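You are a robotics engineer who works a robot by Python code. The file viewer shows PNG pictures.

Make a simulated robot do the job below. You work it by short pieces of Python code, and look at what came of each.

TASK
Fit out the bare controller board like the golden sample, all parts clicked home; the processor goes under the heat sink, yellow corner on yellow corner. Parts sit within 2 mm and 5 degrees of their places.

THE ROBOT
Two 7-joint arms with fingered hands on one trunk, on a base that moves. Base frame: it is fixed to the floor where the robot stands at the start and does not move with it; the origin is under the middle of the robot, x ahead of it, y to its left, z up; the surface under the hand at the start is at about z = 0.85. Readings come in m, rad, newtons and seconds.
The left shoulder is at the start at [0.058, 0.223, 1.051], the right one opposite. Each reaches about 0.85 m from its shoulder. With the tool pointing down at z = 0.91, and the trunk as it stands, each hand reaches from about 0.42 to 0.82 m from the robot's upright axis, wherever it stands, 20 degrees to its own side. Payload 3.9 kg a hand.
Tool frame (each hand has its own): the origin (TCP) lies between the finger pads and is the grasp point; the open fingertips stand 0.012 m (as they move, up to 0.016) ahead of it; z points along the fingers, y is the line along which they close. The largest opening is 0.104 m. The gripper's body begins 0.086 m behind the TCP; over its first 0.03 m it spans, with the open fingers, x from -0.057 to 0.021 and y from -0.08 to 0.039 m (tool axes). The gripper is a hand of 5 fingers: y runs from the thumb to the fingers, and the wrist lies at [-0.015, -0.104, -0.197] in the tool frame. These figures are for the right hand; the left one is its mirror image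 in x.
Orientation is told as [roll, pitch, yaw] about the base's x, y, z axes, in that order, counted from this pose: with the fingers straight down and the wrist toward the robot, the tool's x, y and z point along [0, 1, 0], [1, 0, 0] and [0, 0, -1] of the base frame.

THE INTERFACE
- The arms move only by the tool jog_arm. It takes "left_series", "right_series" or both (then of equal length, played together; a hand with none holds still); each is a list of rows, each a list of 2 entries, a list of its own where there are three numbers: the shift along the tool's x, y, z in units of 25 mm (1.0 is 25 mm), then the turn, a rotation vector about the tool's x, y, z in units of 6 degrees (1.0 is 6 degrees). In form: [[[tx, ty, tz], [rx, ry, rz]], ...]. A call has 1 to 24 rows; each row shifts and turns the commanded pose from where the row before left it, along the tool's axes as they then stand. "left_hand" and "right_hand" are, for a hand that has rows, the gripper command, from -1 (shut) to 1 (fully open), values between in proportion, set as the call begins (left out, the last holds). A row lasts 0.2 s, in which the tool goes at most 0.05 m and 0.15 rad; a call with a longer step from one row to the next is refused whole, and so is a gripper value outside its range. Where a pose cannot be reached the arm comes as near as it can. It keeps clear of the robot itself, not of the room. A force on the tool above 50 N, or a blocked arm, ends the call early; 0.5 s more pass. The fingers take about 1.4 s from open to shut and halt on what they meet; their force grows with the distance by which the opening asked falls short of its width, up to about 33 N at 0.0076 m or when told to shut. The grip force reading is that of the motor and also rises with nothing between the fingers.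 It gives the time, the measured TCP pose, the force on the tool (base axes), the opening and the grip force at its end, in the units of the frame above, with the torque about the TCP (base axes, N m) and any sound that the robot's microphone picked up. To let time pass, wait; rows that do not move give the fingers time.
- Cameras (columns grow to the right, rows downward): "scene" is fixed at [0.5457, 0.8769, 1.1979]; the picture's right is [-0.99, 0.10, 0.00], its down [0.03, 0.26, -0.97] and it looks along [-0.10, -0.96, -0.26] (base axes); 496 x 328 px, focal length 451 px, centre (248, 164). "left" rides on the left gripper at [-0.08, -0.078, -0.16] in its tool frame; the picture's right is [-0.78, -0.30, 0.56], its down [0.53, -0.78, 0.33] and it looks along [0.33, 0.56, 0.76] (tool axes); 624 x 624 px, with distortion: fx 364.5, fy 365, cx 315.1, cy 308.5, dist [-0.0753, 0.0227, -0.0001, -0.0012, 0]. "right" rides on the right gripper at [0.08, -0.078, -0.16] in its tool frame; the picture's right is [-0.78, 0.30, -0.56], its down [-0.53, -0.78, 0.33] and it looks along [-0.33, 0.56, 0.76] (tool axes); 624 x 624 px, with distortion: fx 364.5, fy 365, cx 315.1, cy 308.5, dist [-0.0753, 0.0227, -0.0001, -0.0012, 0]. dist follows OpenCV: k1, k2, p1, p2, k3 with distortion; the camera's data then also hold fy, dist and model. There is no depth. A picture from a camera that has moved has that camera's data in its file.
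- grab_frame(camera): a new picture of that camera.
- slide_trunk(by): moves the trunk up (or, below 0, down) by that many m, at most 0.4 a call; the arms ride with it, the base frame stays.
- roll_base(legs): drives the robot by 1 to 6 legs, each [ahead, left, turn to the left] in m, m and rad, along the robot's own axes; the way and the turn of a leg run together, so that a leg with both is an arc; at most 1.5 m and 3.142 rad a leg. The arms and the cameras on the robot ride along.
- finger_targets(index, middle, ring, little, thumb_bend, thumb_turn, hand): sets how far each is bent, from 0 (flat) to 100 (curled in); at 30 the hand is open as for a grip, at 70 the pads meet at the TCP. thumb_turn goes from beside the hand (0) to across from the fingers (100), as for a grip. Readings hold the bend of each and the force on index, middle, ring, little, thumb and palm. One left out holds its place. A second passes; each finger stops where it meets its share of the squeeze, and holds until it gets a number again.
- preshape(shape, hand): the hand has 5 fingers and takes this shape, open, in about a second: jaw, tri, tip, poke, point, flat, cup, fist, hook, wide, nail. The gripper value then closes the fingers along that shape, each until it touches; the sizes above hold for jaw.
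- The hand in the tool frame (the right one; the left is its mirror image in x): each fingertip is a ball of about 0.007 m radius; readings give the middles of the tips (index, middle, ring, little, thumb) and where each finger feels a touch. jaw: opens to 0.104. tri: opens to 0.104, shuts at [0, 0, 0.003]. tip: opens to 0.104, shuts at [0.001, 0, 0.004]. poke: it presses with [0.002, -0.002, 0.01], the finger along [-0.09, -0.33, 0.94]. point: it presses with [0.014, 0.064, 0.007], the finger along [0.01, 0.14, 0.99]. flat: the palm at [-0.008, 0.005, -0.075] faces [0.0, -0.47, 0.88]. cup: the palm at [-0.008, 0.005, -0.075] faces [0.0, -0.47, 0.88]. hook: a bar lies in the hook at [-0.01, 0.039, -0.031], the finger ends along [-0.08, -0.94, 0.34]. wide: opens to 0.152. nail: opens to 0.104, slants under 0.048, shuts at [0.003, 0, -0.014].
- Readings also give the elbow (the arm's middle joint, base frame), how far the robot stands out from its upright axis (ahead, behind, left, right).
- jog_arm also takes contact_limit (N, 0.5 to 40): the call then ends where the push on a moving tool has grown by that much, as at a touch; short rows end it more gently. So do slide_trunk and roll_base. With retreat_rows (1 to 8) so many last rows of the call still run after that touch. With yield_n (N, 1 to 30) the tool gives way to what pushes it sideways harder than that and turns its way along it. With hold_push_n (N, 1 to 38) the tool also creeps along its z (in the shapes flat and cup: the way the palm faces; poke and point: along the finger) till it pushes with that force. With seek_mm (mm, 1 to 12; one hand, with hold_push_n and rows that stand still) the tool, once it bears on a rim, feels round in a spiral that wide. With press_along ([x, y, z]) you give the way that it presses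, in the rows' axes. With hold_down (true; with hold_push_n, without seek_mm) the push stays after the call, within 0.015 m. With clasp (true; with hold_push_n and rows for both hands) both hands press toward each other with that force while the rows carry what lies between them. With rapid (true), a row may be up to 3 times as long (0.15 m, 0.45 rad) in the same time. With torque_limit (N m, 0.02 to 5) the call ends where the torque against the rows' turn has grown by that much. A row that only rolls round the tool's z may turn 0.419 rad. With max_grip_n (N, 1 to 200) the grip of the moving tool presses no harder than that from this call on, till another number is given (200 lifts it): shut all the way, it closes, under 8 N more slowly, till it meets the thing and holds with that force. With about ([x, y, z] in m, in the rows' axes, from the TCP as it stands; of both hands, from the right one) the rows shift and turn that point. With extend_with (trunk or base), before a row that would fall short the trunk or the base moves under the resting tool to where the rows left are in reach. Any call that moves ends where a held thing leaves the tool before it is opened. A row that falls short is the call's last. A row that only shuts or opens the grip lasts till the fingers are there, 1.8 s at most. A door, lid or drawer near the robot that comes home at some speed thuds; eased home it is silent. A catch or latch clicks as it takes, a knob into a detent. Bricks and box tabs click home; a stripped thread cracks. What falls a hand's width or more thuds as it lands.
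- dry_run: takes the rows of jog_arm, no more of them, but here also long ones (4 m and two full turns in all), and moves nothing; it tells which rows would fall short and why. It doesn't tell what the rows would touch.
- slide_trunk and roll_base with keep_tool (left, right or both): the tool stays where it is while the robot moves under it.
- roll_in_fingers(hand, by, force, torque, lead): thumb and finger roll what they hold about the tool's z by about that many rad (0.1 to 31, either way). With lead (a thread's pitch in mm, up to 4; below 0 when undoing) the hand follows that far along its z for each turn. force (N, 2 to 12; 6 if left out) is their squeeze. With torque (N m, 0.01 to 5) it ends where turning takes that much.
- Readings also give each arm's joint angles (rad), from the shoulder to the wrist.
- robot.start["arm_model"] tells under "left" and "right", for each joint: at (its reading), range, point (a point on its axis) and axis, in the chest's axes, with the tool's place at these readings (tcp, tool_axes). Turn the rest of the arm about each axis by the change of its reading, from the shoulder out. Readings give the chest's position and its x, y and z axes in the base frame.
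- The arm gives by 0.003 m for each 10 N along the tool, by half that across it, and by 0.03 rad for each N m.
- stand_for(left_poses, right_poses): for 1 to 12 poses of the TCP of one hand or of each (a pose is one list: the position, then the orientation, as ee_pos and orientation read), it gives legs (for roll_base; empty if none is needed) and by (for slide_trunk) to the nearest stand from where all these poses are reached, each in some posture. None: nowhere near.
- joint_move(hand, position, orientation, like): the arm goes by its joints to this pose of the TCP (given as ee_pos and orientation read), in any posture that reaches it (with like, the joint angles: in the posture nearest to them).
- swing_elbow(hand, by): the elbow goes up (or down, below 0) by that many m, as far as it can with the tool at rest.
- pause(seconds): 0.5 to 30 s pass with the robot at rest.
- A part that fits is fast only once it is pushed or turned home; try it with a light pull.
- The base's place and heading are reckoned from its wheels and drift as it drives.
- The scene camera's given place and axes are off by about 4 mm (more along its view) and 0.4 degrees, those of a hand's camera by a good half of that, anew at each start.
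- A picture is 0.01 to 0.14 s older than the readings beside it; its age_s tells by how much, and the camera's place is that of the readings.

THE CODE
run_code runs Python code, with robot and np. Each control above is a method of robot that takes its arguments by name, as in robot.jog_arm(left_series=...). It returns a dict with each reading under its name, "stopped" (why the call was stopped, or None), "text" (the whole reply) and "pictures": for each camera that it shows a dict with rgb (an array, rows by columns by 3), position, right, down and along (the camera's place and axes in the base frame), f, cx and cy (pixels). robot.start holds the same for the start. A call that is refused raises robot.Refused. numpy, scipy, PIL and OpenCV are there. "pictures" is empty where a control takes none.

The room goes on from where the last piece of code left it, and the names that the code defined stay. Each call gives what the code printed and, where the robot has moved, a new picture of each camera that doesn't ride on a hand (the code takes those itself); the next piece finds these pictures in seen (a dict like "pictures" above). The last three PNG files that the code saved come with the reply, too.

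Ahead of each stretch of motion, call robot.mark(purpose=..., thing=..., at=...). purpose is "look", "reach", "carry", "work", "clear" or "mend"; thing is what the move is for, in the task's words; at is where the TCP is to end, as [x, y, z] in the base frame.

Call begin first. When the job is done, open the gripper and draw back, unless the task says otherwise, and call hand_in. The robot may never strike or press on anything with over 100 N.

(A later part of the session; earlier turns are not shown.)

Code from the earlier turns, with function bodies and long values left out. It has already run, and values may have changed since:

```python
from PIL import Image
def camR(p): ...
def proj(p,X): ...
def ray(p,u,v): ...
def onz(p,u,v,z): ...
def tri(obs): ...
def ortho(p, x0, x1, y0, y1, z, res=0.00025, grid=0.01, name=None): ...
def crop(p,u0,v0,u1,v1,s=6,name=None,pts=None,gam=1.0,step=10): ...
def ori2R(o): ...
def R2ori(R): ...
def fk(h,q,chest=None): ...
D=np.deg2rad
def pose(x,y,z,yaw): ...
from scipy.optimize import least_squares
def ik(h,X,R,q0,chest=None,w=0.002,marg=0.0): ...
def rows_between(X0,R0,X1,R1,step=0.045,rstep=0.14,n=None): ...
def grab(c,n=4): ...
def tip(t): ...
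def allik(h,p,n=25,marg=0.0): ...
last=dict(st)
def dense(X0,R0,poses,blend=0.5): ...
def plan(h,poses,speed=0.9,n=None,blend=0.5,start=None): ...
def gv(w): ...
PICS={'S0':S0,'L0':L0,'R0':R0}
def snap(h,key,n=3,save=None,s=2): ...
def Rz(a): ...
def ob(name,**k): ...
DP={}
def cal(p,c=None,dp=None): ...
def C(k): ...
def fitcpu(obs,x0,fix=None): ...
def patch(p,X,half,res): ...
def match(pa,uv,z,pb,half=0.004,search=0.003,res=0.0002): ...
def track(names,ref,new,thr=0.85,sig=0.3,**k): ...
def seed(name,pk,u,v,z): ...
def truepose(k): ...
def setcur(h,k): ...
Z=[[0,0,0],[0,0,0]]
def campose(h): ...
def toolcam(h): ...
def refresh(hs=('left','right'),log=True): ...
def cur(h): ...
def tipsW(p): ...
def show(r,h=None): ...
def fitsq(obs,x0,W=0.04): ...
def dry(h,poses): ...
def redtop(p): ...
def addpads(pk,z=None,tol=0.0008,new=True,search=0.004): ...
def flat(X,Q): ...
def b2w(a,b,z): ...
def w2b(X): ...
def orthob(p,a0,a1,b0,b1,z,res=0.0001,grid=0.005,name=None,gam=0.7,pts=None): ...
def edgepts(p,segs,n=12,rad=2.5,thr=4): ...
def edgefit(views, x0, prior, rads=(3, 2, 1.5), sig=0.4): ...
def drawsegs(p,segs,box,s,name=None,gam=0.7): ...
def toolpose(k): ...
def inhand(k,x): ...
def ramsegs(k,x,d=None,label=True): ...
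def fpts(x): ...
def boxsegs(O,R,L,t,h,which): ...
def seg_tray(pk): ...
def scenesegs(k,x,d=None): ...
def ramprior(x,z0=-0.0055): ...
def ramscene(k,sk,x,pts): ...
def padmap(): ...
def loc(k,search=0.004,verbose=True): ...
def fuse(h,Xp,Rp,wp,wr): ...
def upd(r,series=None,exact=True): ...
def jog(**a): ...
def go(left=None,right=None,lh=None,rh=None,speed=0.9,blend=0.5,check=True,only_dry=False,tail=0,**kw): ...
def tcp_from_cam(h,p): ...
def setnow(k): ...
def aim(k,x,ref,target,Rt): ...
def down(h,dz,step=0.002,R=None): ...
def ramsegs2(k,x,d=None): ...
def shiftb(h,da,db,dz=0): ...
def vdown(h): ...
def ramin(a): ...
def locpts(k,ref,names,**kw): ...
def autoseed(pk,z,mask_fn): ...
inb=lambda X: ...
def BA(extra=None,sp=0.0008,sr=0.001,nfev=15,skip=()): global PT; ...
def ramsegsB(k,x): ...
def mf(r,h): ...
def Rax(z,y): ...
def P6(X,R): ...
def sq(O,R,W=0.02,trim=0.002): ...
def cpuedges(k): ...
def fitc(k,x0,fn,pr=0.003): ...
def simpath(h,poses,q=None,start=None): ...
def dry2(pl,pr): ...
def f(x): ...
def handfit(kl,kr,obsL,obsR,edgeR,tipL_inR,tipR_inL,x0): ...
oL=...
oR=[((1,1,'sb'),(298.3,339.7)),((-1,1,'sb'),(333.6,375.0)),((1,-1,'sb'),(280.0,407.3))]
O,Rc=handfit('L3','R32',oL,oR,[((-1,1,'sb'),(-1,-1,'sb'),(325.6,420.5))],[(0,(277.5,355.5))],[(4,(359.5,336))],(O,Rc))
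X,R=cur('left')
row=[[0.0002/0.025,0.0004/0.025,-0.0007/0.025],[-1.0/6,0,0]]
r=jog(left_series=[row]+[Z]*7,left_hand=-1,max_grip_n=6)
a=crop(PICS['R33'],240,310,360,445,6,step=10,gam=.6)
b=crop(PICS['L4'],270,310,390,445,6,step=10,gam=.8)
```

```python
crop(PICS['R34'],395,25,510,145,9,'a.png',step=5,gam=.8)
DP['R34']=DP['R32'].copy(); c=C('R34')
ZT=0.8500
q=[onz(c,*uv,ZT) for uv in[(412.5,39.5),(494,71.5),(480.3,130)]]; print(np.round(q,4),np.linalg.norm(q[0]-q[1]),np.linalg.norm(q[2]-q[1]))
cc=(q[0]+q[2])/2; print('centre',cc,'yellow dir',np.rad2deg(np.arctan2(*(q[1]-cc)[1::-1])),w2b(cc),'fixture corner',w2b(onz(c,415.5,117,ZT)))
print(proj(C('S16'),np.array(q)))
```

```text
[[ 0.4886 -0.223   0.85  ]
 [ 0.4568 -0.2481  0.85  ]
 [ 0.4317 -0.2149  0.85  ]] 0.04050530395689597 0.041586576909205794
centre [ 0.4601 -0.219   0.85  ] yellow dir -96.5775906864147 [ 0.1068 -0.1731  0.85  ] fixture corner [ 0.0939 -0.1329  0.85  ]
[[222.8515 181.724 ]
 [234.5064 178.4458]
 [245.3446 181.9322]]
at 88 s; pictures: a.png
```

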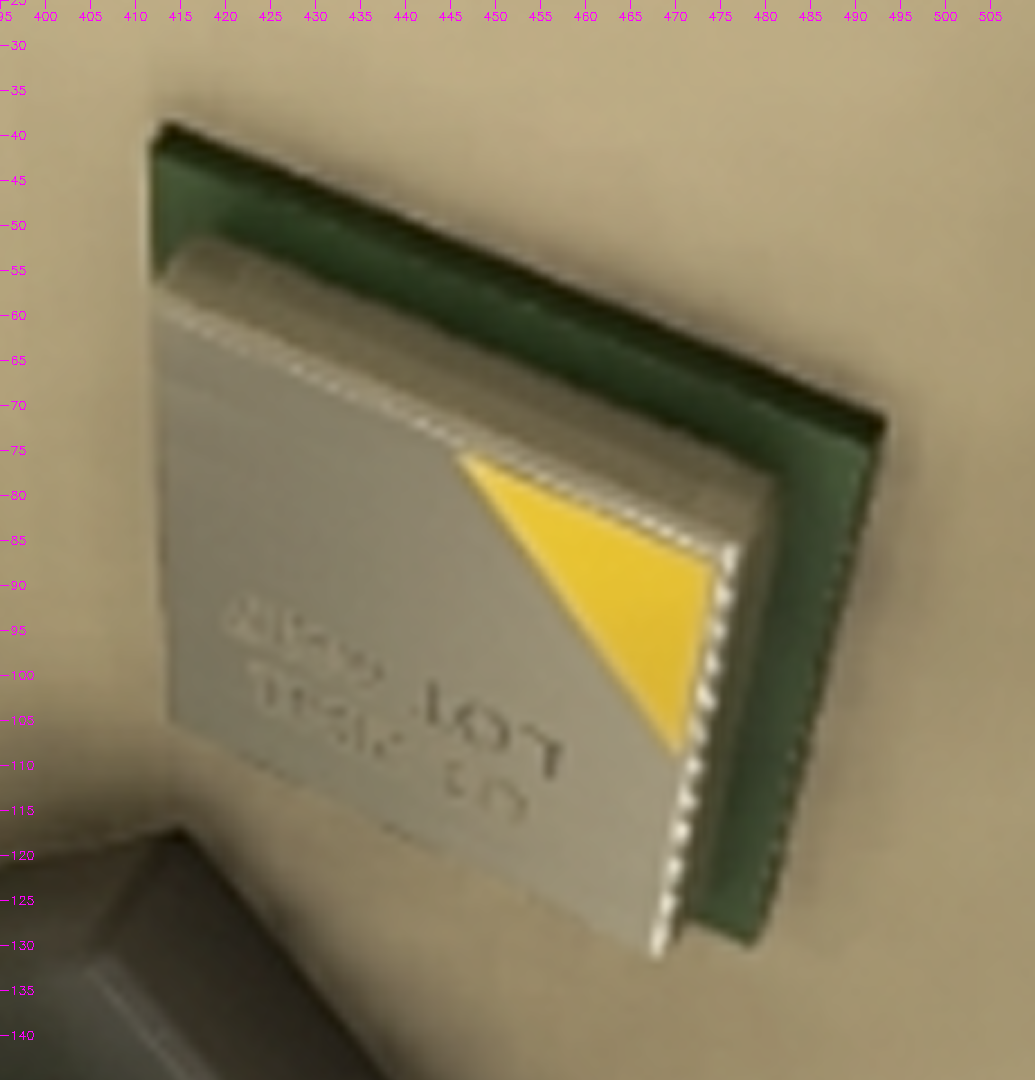

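```python
X,R=cur('left')
robot.mark(purpose='clear',thing='processor',at=[0.66,0.26,0.96])
r=go(left=[P6(X-R[:,2]*0.06,R),[0.50,0.02,1.09,-0.3,0,D(-14)],pose(0.64,0.25,1.0,-10),pose(0.68,0.28,0.95,-10)],lh=gv(0.024),speed=0.9,blend=0.5)
snap('left','L6',save='b.png')
robot.mark(purpose='mend',thing='processor',at=[0.460,-0.219,0.86])
r=upd(robot.preshape(shape='nail',hand='right')); print(r['right_fingertips'],r['right_bend'])
r=go(right=[P6([0.45,-0.225,0.97],Rax([0,0.6,-0.8],[0.3,-1,0])),pose(0.460,-0.219,0.92,-51.6),pose(0.460,-0.219,0.885,-51.6)],rh=gv(0.047),speed=0.9,blend=0.8); print(r['right_fingertips'],r['right_bend'])
snap('right','R35',save='a.png'); snap('scene','S17',8); crop(C('S17'),195,115,275,195,13,'c.png',step=5,gam=.7);
```

```text
stopped: None t 91.1
left pos [677.3 278.7 948. ] ori [ -0.12   0.29 -10.22] F [0.6, 0.8, 0.1] M [-0.01, 0.0, 0.0] w 0.0243 gf 0.0 ff [0.0, 0.1, 0.0, 0.1, 0.0, 0.0]
[[0.0027, 0.055, 0.0041], [-0.0089, -0.0045, -0.0459], [-0.0256, -0.0073, -0.0589], [-0.0371, -0.0087, -0.0644], [0.0006, -0.0539, 0.0033]] [33.0, 92.0, 98.0, 99.0, 32.0, 98.0]
stopped: None t 97.3
right pos [ 459.9 -220.6  885.1] ori [ -0.04   0.09 -51.71] F [0.1, 0.1, 0.5] M [-0.02, -0.02, -0.01] w 0.047 gf 0.1 ff [0.0, 0.1, 0.0, 0.1, 0.0, 0.0]
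[[0.0018, 0.0305, -0.0139], [-0.0085, -0.004, -0.0466], [-0.025, -0.007, -0.0552], [-0.0357, -0.0082, -0.0616], [0.001, -0.031, -0.0151]] [61.0, 93.0, 95.0, 96.0, 39.0, 100.0]
at 97 s; pictures: scene, b.png, a.png, c.png
```

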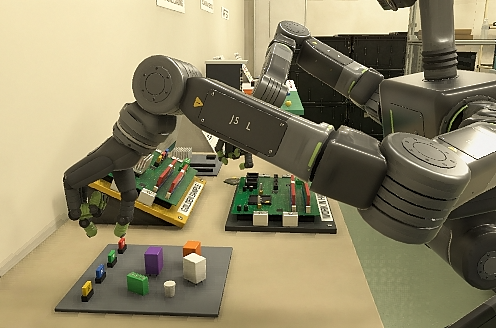

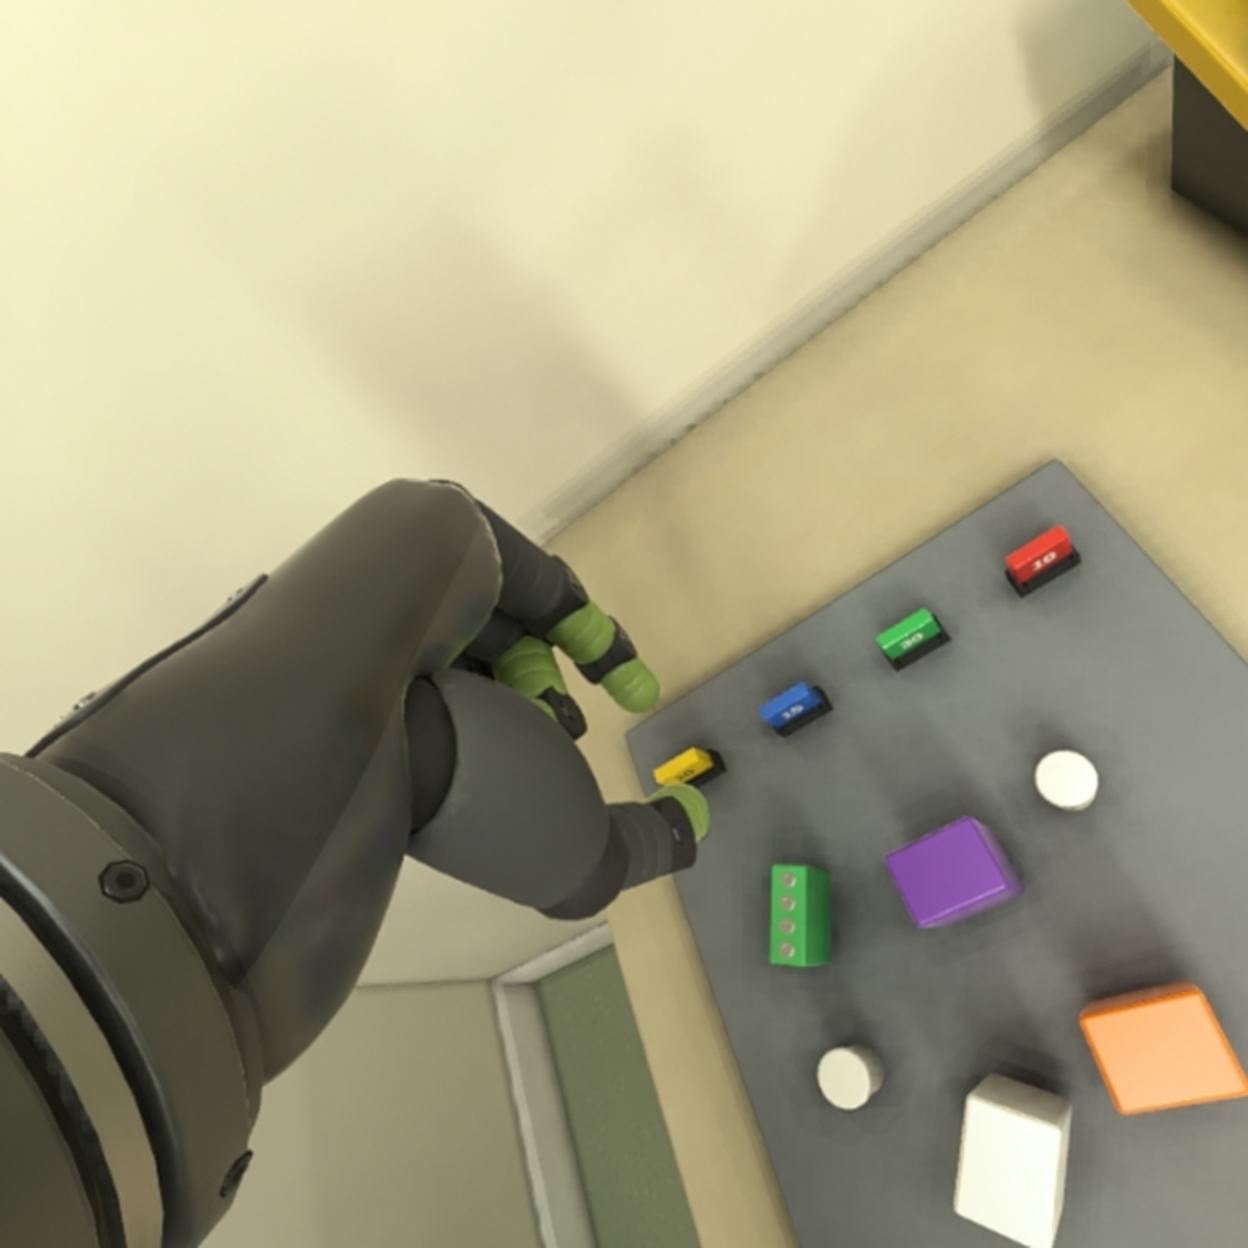

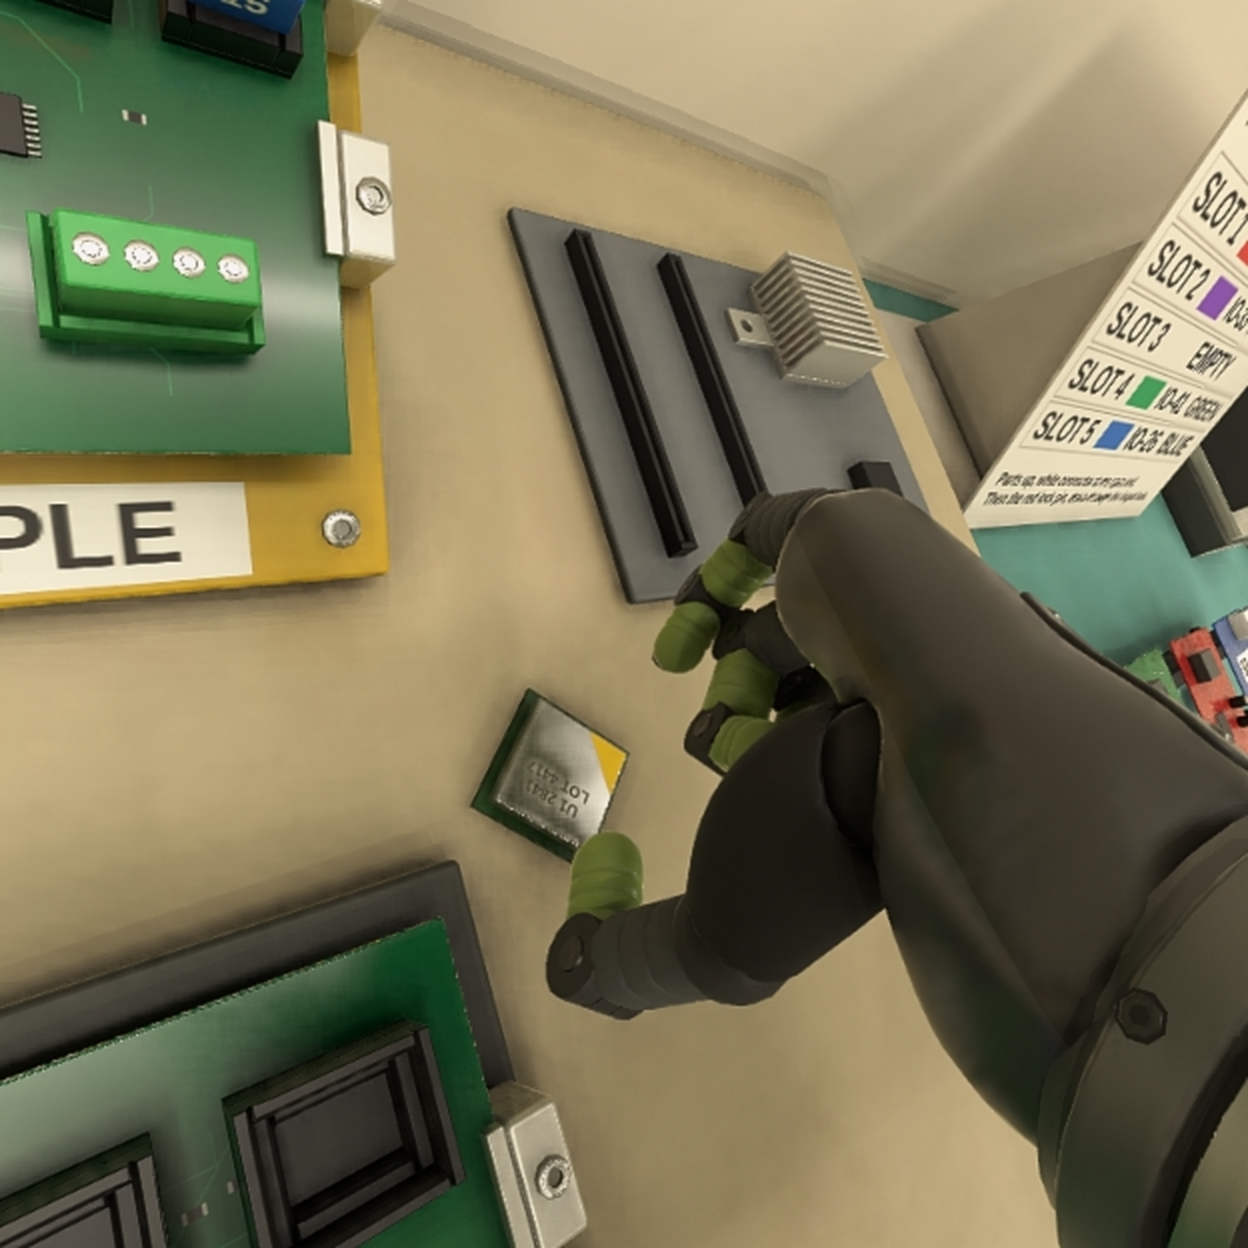

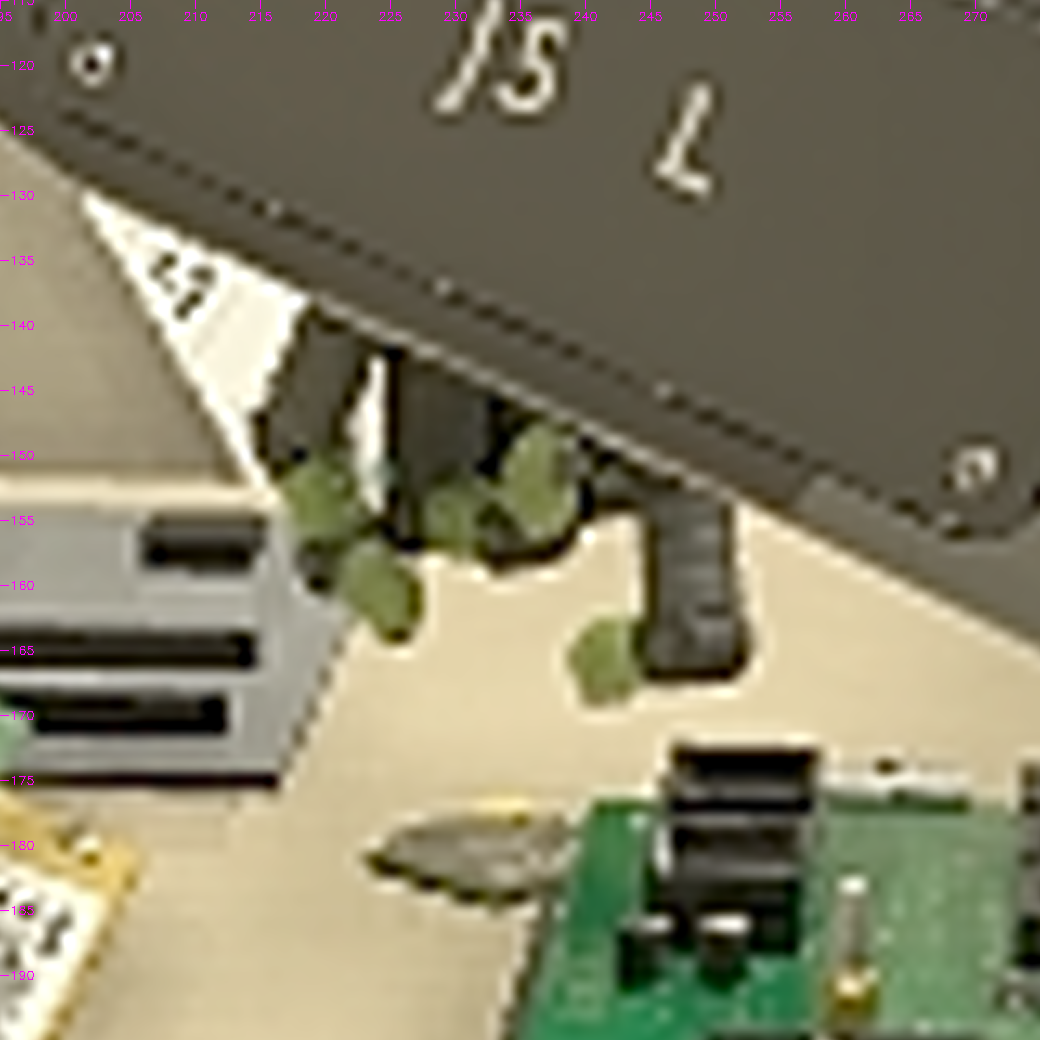

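```python
c=C('R35'); X,R=toolpose('R35')
def onplane_tool(k,u_,v_,x):
    c=C(k); X,R=toolpose(k); o=R.T@(c['position']-X); d=R.T@ray(c,u_,v_); return o+d*(x-o[0])/d[0]
print('thumb joint',onplane_tool('R35',285.5,475.5,0.0095),'index dip',onplane_tool('R35',342,295,0.009),'index pip',onplane_tool('R35',371,259,0.010))
crop(c,215,280,385,520,5.5,'a.png',step=10,gam=.55,pts=tipsW(PICS['R35']))
crop(c,225,335,325,440,10,'b.png',step=5,gam=.7);
```

```text
thumb joint [ 0.0095 -0.0527 -0.0276] index dip [ 0.009   0.0415 -0.0226] index pip [ 0.01    0.0561 -0.0422]
at 97 s; pictures: a.png, b.png
```

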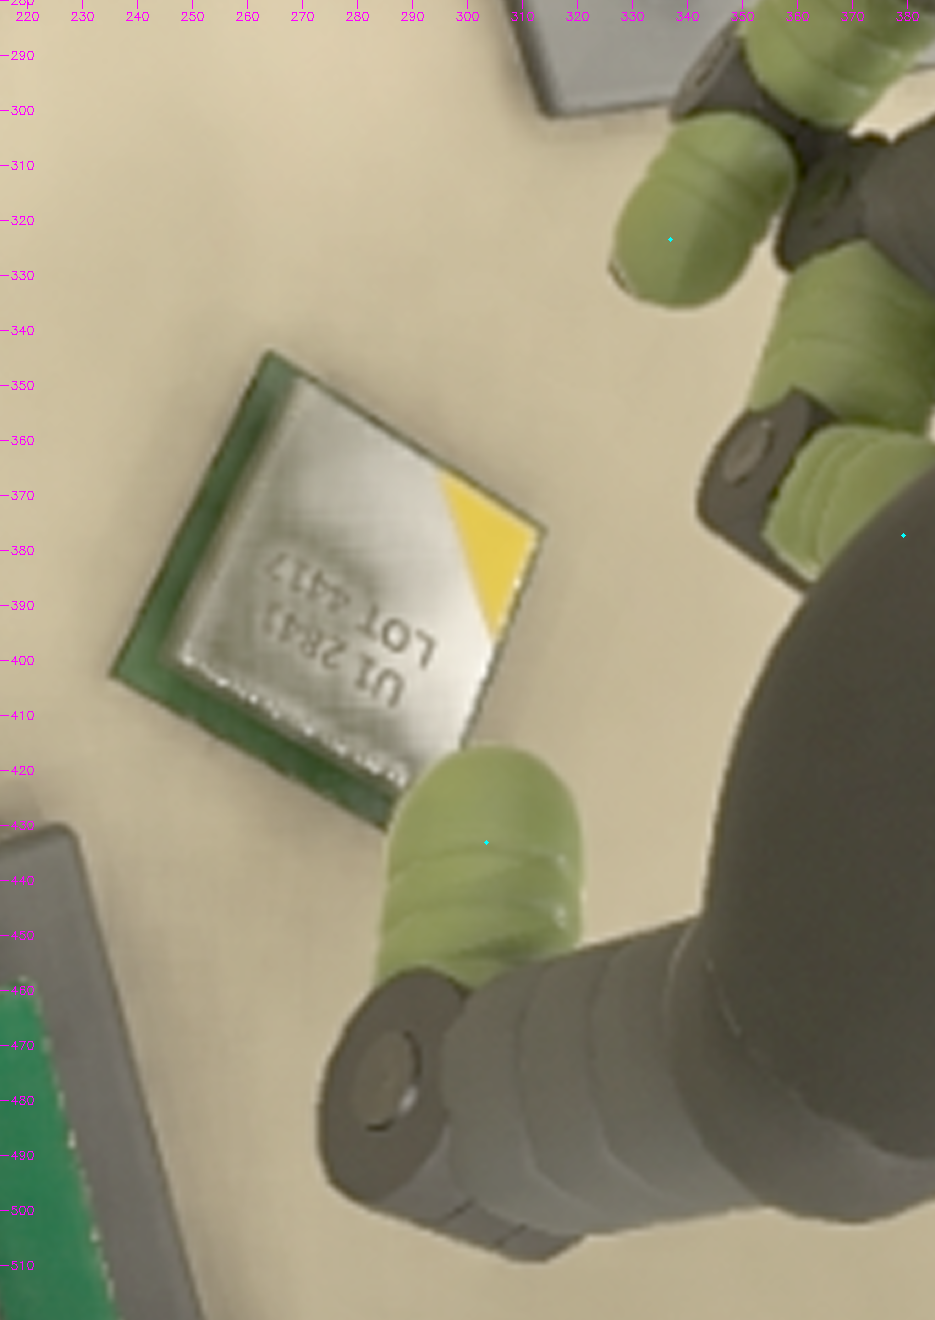

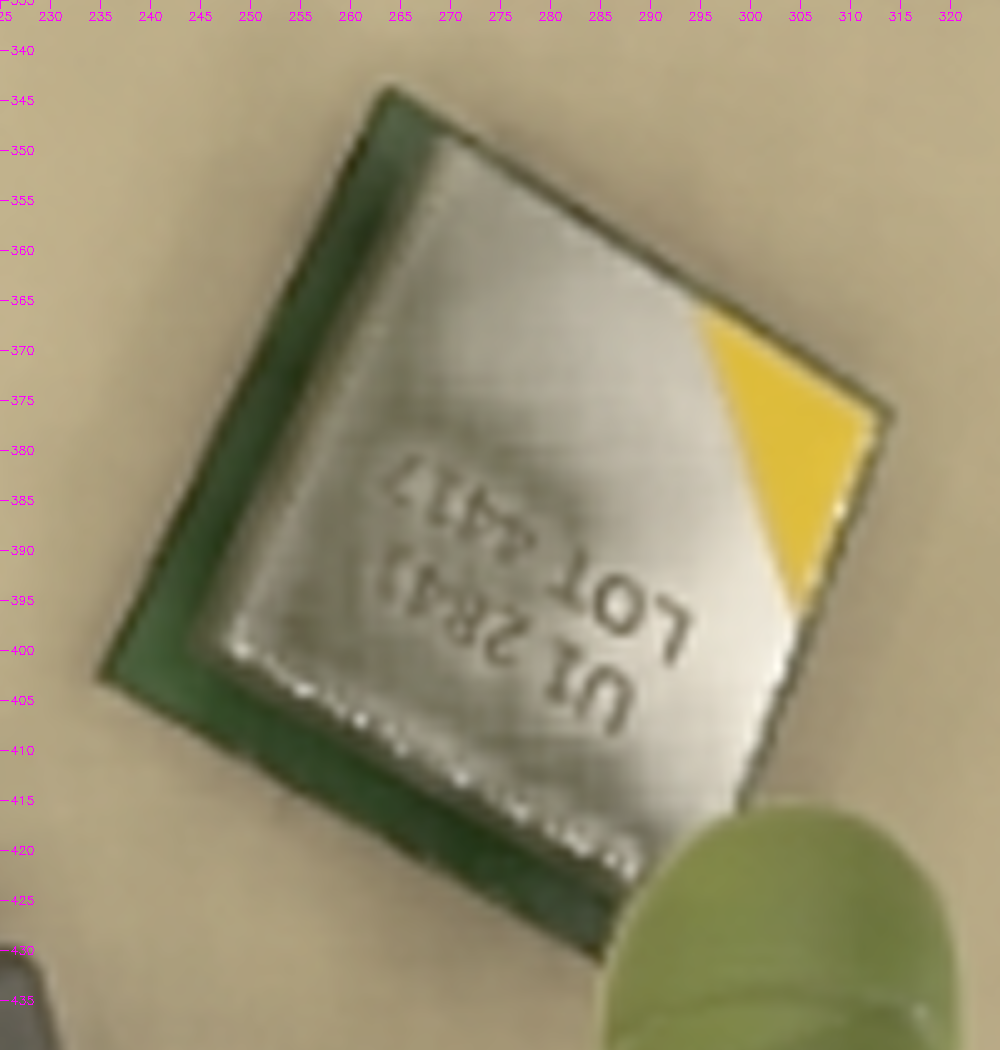

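```python
def f(x):
    R=ori2R([0,0,x[3]]); O=np.array([x[0],x[1],x[2]]); c=C('R35')
    Pp=lambda a,b,h:O+R@np.array([a,b,-h])
    a=(proj(c,np.array([Pp(.02,.02,.002),Pp(-.02,.02,.002),Pp(.02,-.02,0)]))-np.array([(263.8,343.4),(314.8,376.2),(234.6,403.1)])).ravel()/0.4
    e=proj(c,np.array([Pp(.02,-.02,0),Pp(-.02,-.02,0)])); t=(e[1]-e[0])/np.linalg.norm(e[1]-e[0])
    return np.r_[a,np.cross(t,np.array([285.5,431.8])-e[0])/0.4,(x[2]-0.8503)/0.0008]
s=least_squares(f,[0.46,-0.219,0.85,D(-51.6)],x_scale=0.001); cp=s.x; print(cp,np.rad2deg(cp[3]),np.round(s.fun,1))
setnow('R35'); Rn=ori2R([0,0,cp[3]]); Xn=np.array([cp[0],cp[1],cp[2]])-Rn@np.array([0.0016,-0.0002,-0.007])
print(Xn)
r=go(right=[P6(Xn+[0,0,0.015],Rn),P6(Xn+[0,0,0.004],Rn)],speed=0.3,blend=0.05)
r=jog(right_series=[Z]*4,hold_push_n=3); show(r,'right'); print(r['right_fingertips'])
snap('right','R36'); crop(C('R36'),245,290,385,520,5.5,'a.png',step=10,gam=.55);
```

```text
[ 0.4605 -0.2211  0.85   -0.926 ] -53.055949559057346 [ 1.1 -0.  -0.2 -0.7 -0.7  0.5 -0.1 -0.3]
[ 0.4593 -0.2222  0.843 ]
stopped: None t 98.5
right pos [ 459.5 -221.6  847.1] ori [  0.16  -0.16 -52.99] F [0.0, 0.2, 0.7] M [0.02, -0.04, -0.02] w 0.047 gf 0.0 ff [0.1, 0.0, 0.1, 0.0, 0.5, 0.0]
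   right_touch : [None, None, None, None, [0.0031, -0.0566, -0.0151]]
stopped: None t 99.4
right pos [ 459.8 -220.6  846.1] ori [  0.33  -0.05 -52.8 ] F [0.0, -1.3, 2.6] M [0.16, 0.08, 0.06] w 0.0471 gf 0.0 ff [0.0, 0.1, 0.1, 0.1, 2.8, 0.0]
   right_mean force : [0.46, -0.91, 2.11]
   right_touch : [None, None, None, None, [0.0034, -0.0559, -0.0159]]
[[0.0018, 0.0305, -0.0139], [-0.0085, -0.004, -0.0466], [-0.025, -0.007, -0.0552], [-0.0357, -0.0082, -0.0616], [-0.0001, -0.0305, -0.0155]]
at 99 s; pictures: scene, a.png
```

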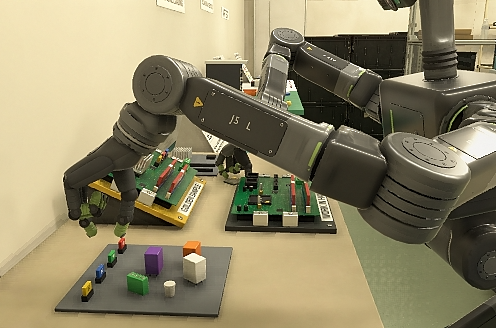

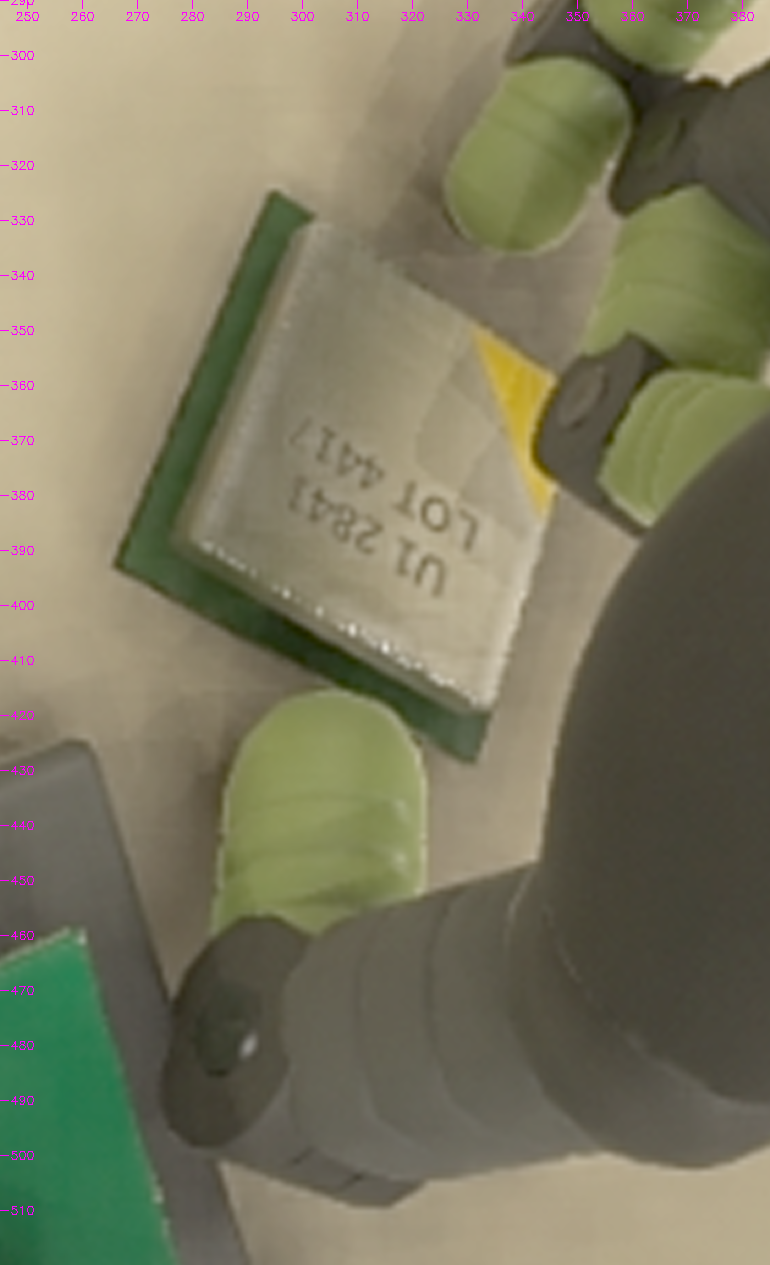

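```python
def cpu_in_tool(k,pts,x0,pr):
    def f(x):
        O,R=inhand(k,x)
        return np.r_[((proj(C(k),np.array([(a,b,-h) for (a,b,h),uv in pts])@R.T+O)-np.array([uv for q,uv in pts]))/0.4).ravel(),(x-x0)/pr]
    s=least_squares(f,x0,x_scale=0.001); print(k,np.round(s.x[:3]*1000,1),np.round(np.rad2deg(s.x[3:]),1),np.round(s.fun,1)); return s.x
x=cpu_in_tool('R36',[((.02,.02,.002),(294.9,324.1)),((.02,-.02,0),(265.3,393.2)),((-.02,-.02,0),(331.3,429.3))],np.array([0.0016,0,-0.004,0,0,0]),np.array([.003,.003,.001,.005,.005,.05]))
row=[[-0.0003/0.025,(x[1]+0.0027)/2/0.025,0],[0,0,-1.6/6]]
r=jog(right_series=[row,row]+[Z]*4,hold_push_n=3); show(r,'right'); print(r['right_fingertips'])
snap('right','R37'); crop(C('R37'),245,290,385,520,5.5,'a.png',step=10,gam=.55);
```

```text
R36 [ 1.2  0.4 -4.8] [ 0.2 -0.2 -0.3] [ 0.7 -0.7  0.6  1.2 -1.5 -0.6 -0.1  0.1 -0.8  0.6 -0.7 -0.1]
stopped: None t 100.8
right pos [ 460.7 -223.   844.3] ori [  0.06  -0.45 -49.6 ] F [0.8, 0.6, 3.9] M [0.08, 0.09, -0.04] w 0.047 gf 0.0 ff [0.1, 0.0, 0.1, 0.0, 4.4, 0.0]
   right_mean force : [0.45, 0.15, 1.95]
   right_touch : [None, None, None, None, [-0.0023, -0.0256, -0.0056]]
[[0.0018, 0.0305, -0.0139], [-0.0085, -0.004, -0.0466], [-0.025, -0.007, -0.0552], [-0.0357, -0.0082, -0.0616], [0.0008, -0.031, -0.014]]
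at 101 s; pictures: scene, a.png
```

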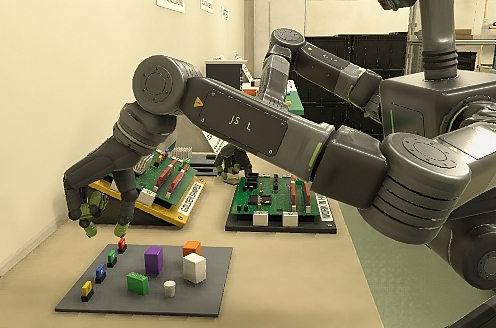

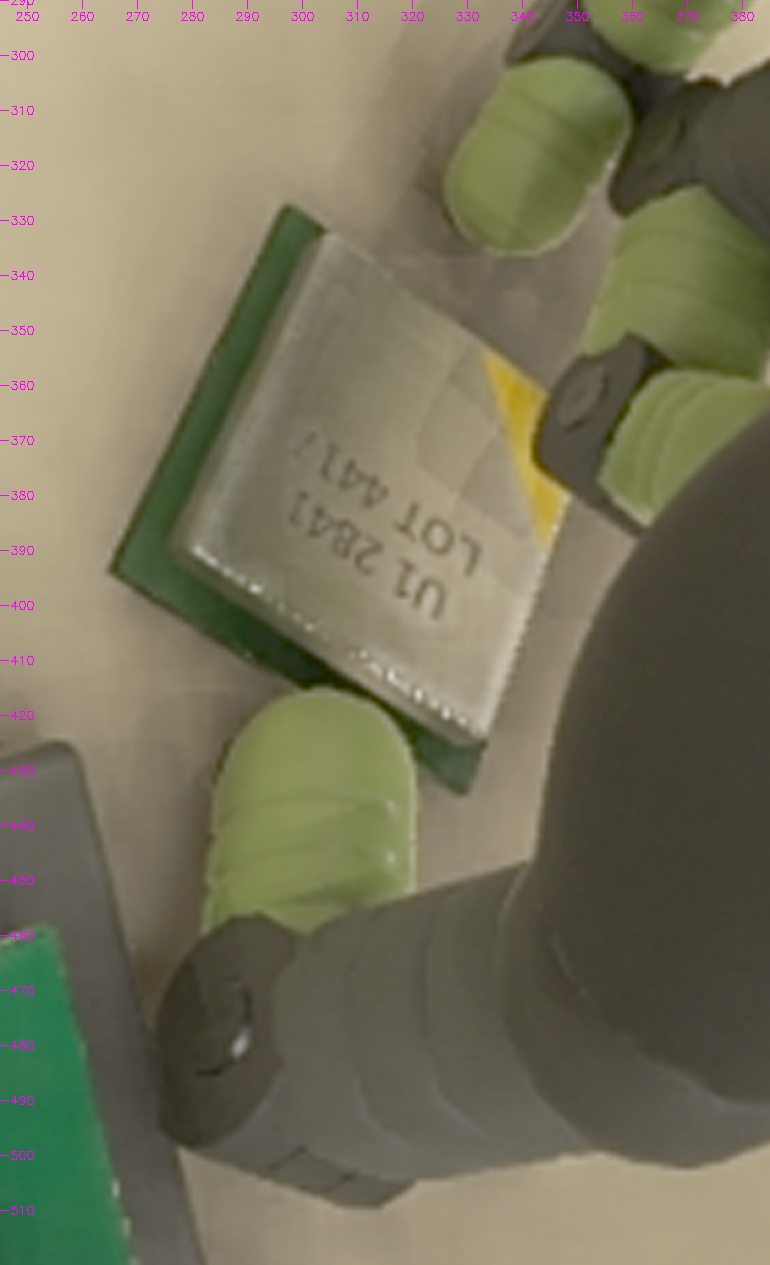

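```python
print(cur('right'))
print(last['text'])
```

```text
(array([ 0.4607, -0.223 ,  0.8443]), array([[ 0.7615,  0.6481,  0.006 ],
       [ 0.6482, -0.7615, -0.0053],
       [ 0.0011,  0.0079, -1.    ]]))
t: 100.8
left_ee_pos: [0.6768, 0.2799, 0.9474]
left_orientation: [-0.003, 0.003, -0.176]
left_contact_force: [-0.5, 0.0, -0.7]
left_mean force: [0.16, -0.17, -0.07]
left_moment: [0.0, 0.01, 0.03]
left_gripper_width: 0.0243
left_gripper_force: 0.0
left_shape: tip
left_bend: [60.0, 93.0, 95.0, 96.0, 60.0, 100.0]
left_finger forces: [0.0, 0.0, 0.0, 0.0, 0.1, 0.0]
left_fingertips: [[-0.0001, 0.0196, 0.0043], [0.0083, -0.0042, -0.0473], [0.0249, -0.0069, -0.0546], [0.0364, -0.0077, -0.0621], [0.0002, -0.0198, 0.0033]]
left_joint angles: [1.719, 0.74, -1.176, 1.258, 1.239, -1.304, 0.305]
left_elbow: [0.3134, 0.4338, 1.046]
right_ee_pos: [0.4609, -0.2231, 0.844]
right_orientation: [0.002, -0.007, -0.865]
right_contact_force: [0.8, 0.6, 3.9]
right_mean force: [0.45, 0.15, 1.95]
right_moment: [0.08, 0.09, -0.04]
right_gripper_width: 0.047
right_gripper_force: 0.0
right_shape: nail
right_bend: [61.0, 93.0, 95.0, 96.0, 39.0, 100.0]
right_finger forces: [0.1, 0.0, 0.1, 0.0, 4.4, 0.0]
right_fingertips: [[0.0018, 0.0305, -0.0139], [-0.0085, -0.004, -0.0466], [-0.025, -0.007, -0.0552], [-0.0357, -0.0082, -0.0616], [0.0008, -0.031, -0.014]]
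right_touch: [-, -, -, -, [-0.0023, -0.0256, -0.0056]]
right_joint angles: [2.295, 0.661, -2.224, 2.183, -1.88, 1.527, -0.808]
right_elbow: [0.2957, -0.4137, 1.1749]
right joints allow a turn about the tool's z of: [4.363, -1.571]
trunk travel left (down, up): [-0.17, 0.222]
robot x, y, heading: [-0.0007, -0.0009, 0.005]
stands out: [0.723, 0.425, 0.505, 0.488]
chest position: [0.0233, 0.0009, 1.0511]
chest axes: [[0.9844, 0.0, -0.1761], [-0.0001, 1.0, -0.0007], [0.1761, 0.0007, 0.9844]]
at 101 s; pictures: none, as the robot has not moved
```

```python
p=snap('right','R38',3,save='a.png')
crop(p,200,220,440,460,4,'b.png',gam=0.8,step=20)
s=snap('scene','S18',3,save='c.png')
```

```text
at 101 s; pictures: a.png, b.png, c.png
```

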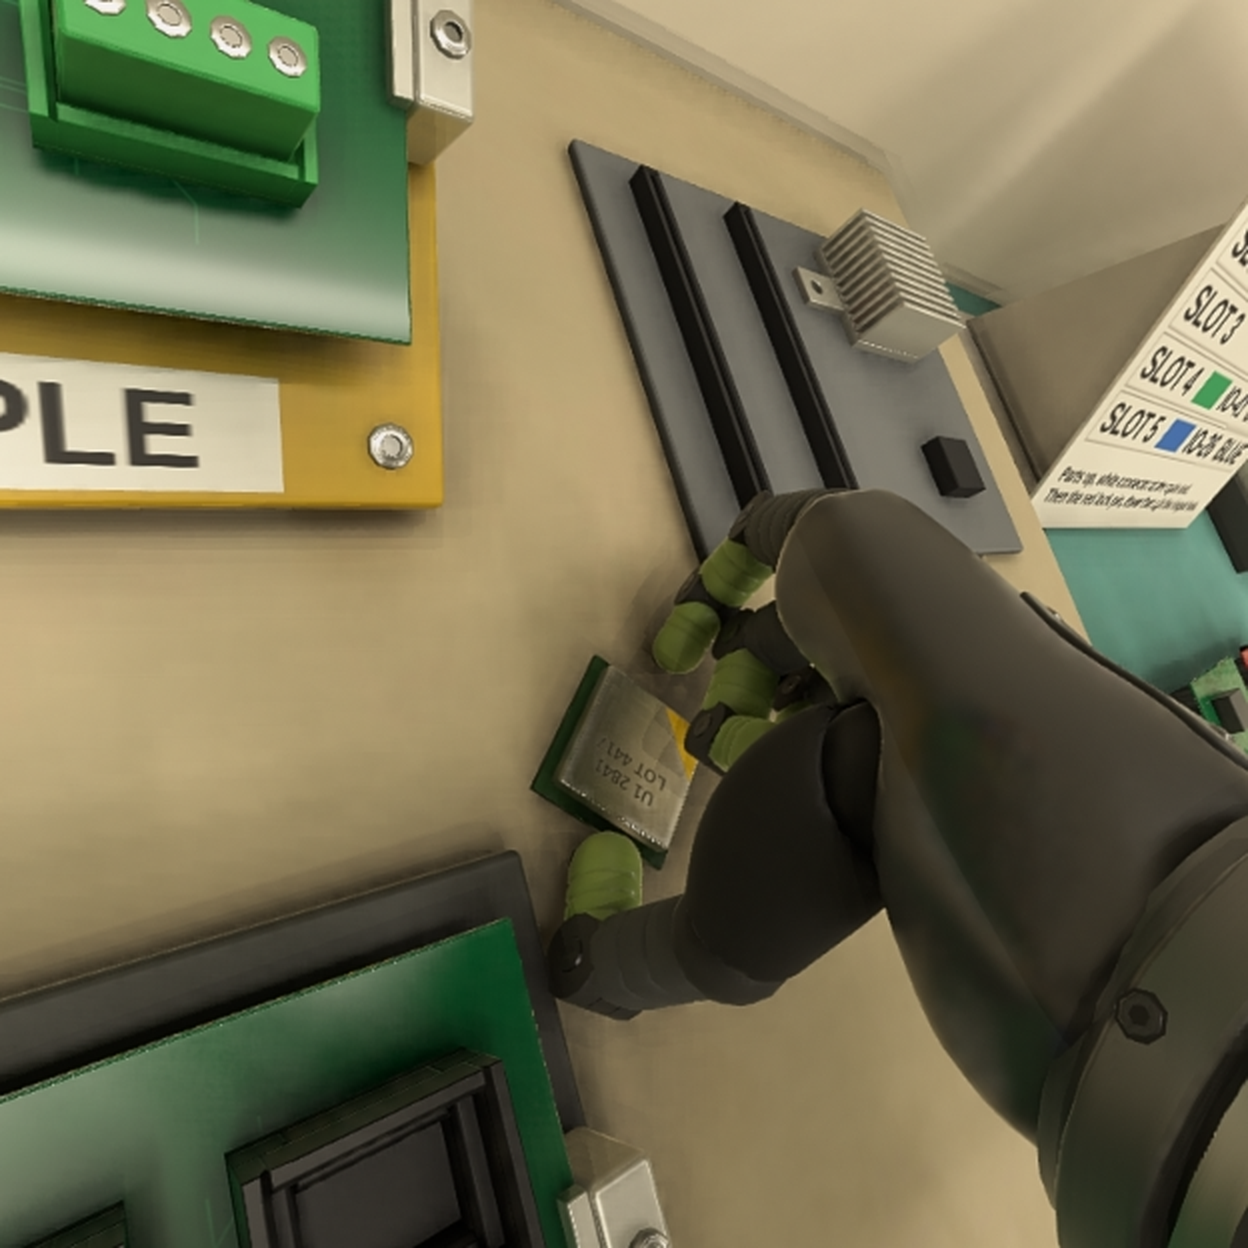

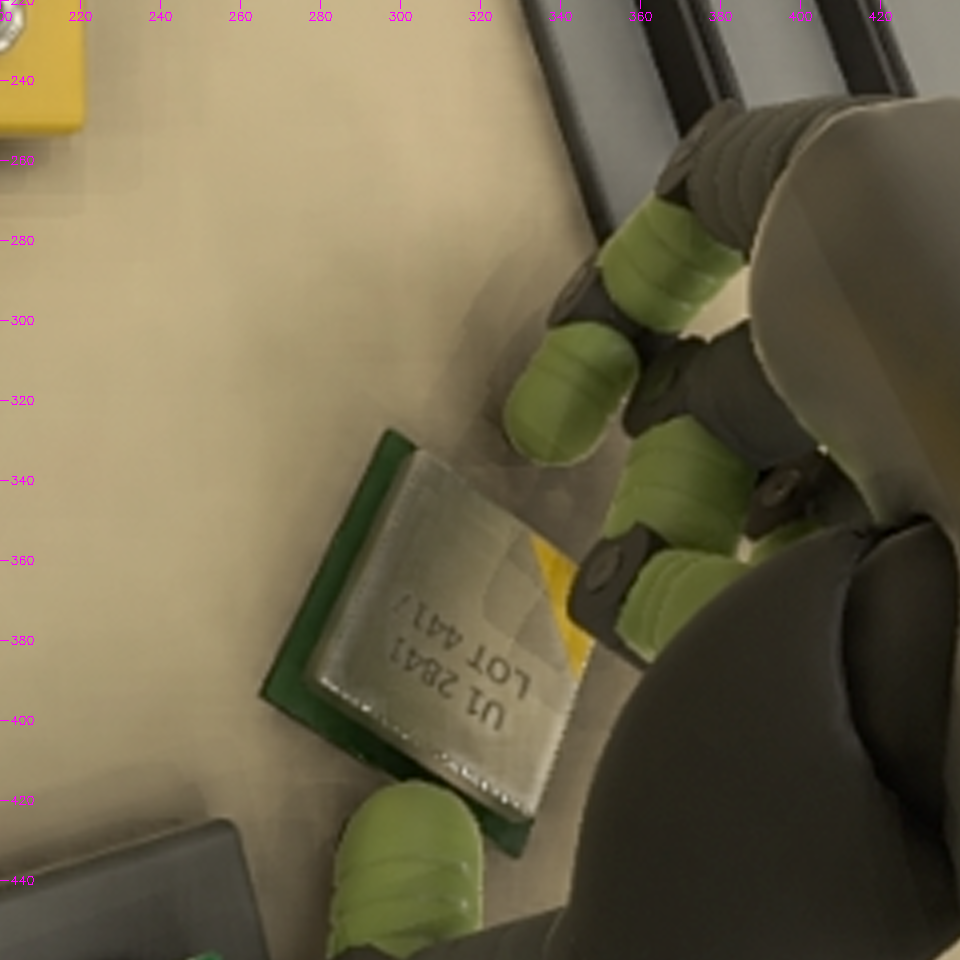

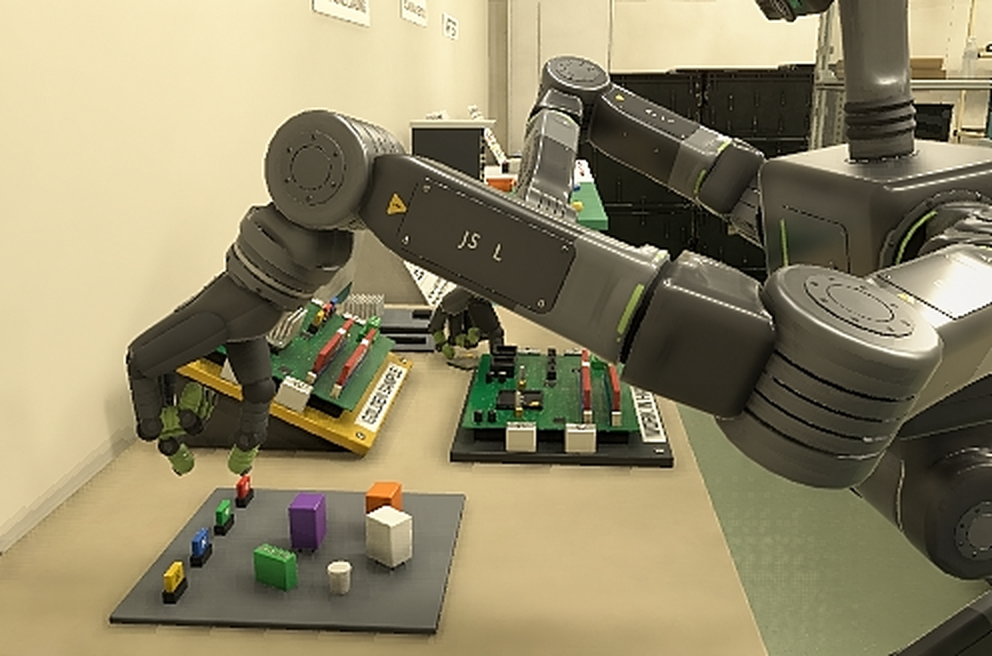

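```python
robot.mark(purpose='mend',thing='processor',at=[0.4607,-0.223,0.844])
r=jog(right_series=[Z]*4,right_hand=-1,max_grip_n=5,hold_push_n=3)
show(r,'right'); print(r['right_fingertips'], r.get('right_touch'))
p=snap('right','R39',3)
crop(p,200,220,440,460,4,'b.png',gam=0.8,step=20)
```

```text
stopped: None t 102.4
right pos [ 460.7 -223.9  843.8] ori [  0.03  -0.53 -49.64] F [-0.2, -0.1, 2.5] M [0.0, -0.01, 0.0] w 0.0341 gf 4.8 ff [6.5, 0.0, 0.0, 0.0, 6.1, 0.1]
   right_mean force : [-0.17, -0.18, 2.58]
   right_touch : [[-0.0006, 0.0191, -0.0076], None, None, None, [-0.0022, -0.0208, -0.0067]]
[[0.0021, 0.0239, -0.0132], [-0.0088, -0.0037, -0.0527], [-0.0253, -0.0071, -0.0614], [-0.0352, -0.007, -0.0669], [0.0027, -0.0271, -0.0154]] [[-0.0006, 0.0191, -0.0076], None, None, None, [-0.0022, -0.0208, -0.0067]]
at 102 s; pictures: scene, b.png
```

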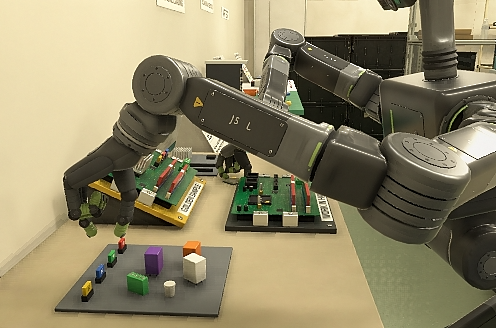

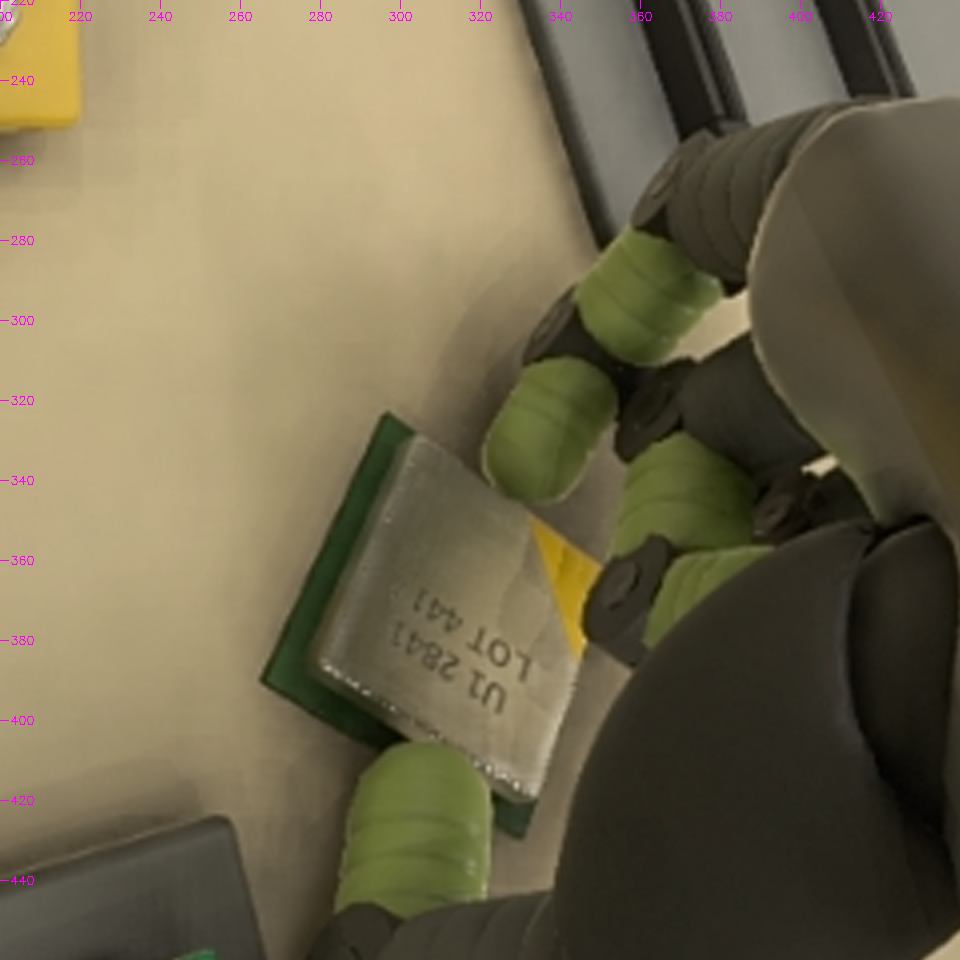

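```python
robot.mark(purpose='mend',thing='processor',at=[0.4607,-0.224,0.862])
r=jog(right_series=down('right',-0.018,0.006))
show(r,'right'); print(r['right_fingertips'], r.get('right_touch'))
p=snap('right','R40',3)
crop(p,200,220,440,460,4,'b.png',gam=0.8,step=20)
```

```text
stopped: None t 103.4
right pos [ 461.2 -223.8  861.6] ori [  0.    -0.51 -49.64] F [-0.5, -0.2, -0.2] M [0.02, 0.01, 0.04] w 0.0337 gf 4.9 ff [5.3, 0.1, 0.1, 0.0, 5.2, 0.0]
   right_touch : [[-0.0017, 0.0195, -0.0075], None, None, None, [-0.0022, -0.0213, -0.0069]]
[[0.0027, 0.0236, -0.0133], [-0.0091, -0.0037, -0.0575], [-0.0253, -0.0062, -0.0639], [-0.0371, -0.0064, -0.0692], [0.0023, -0.0261, -0.0148]] [[-0.0017, 0.0195, -0.0075], None, None, None, [-0.0022, -0.0213, -0.0069]]
at 103 s; pictures: scene, b.png
```

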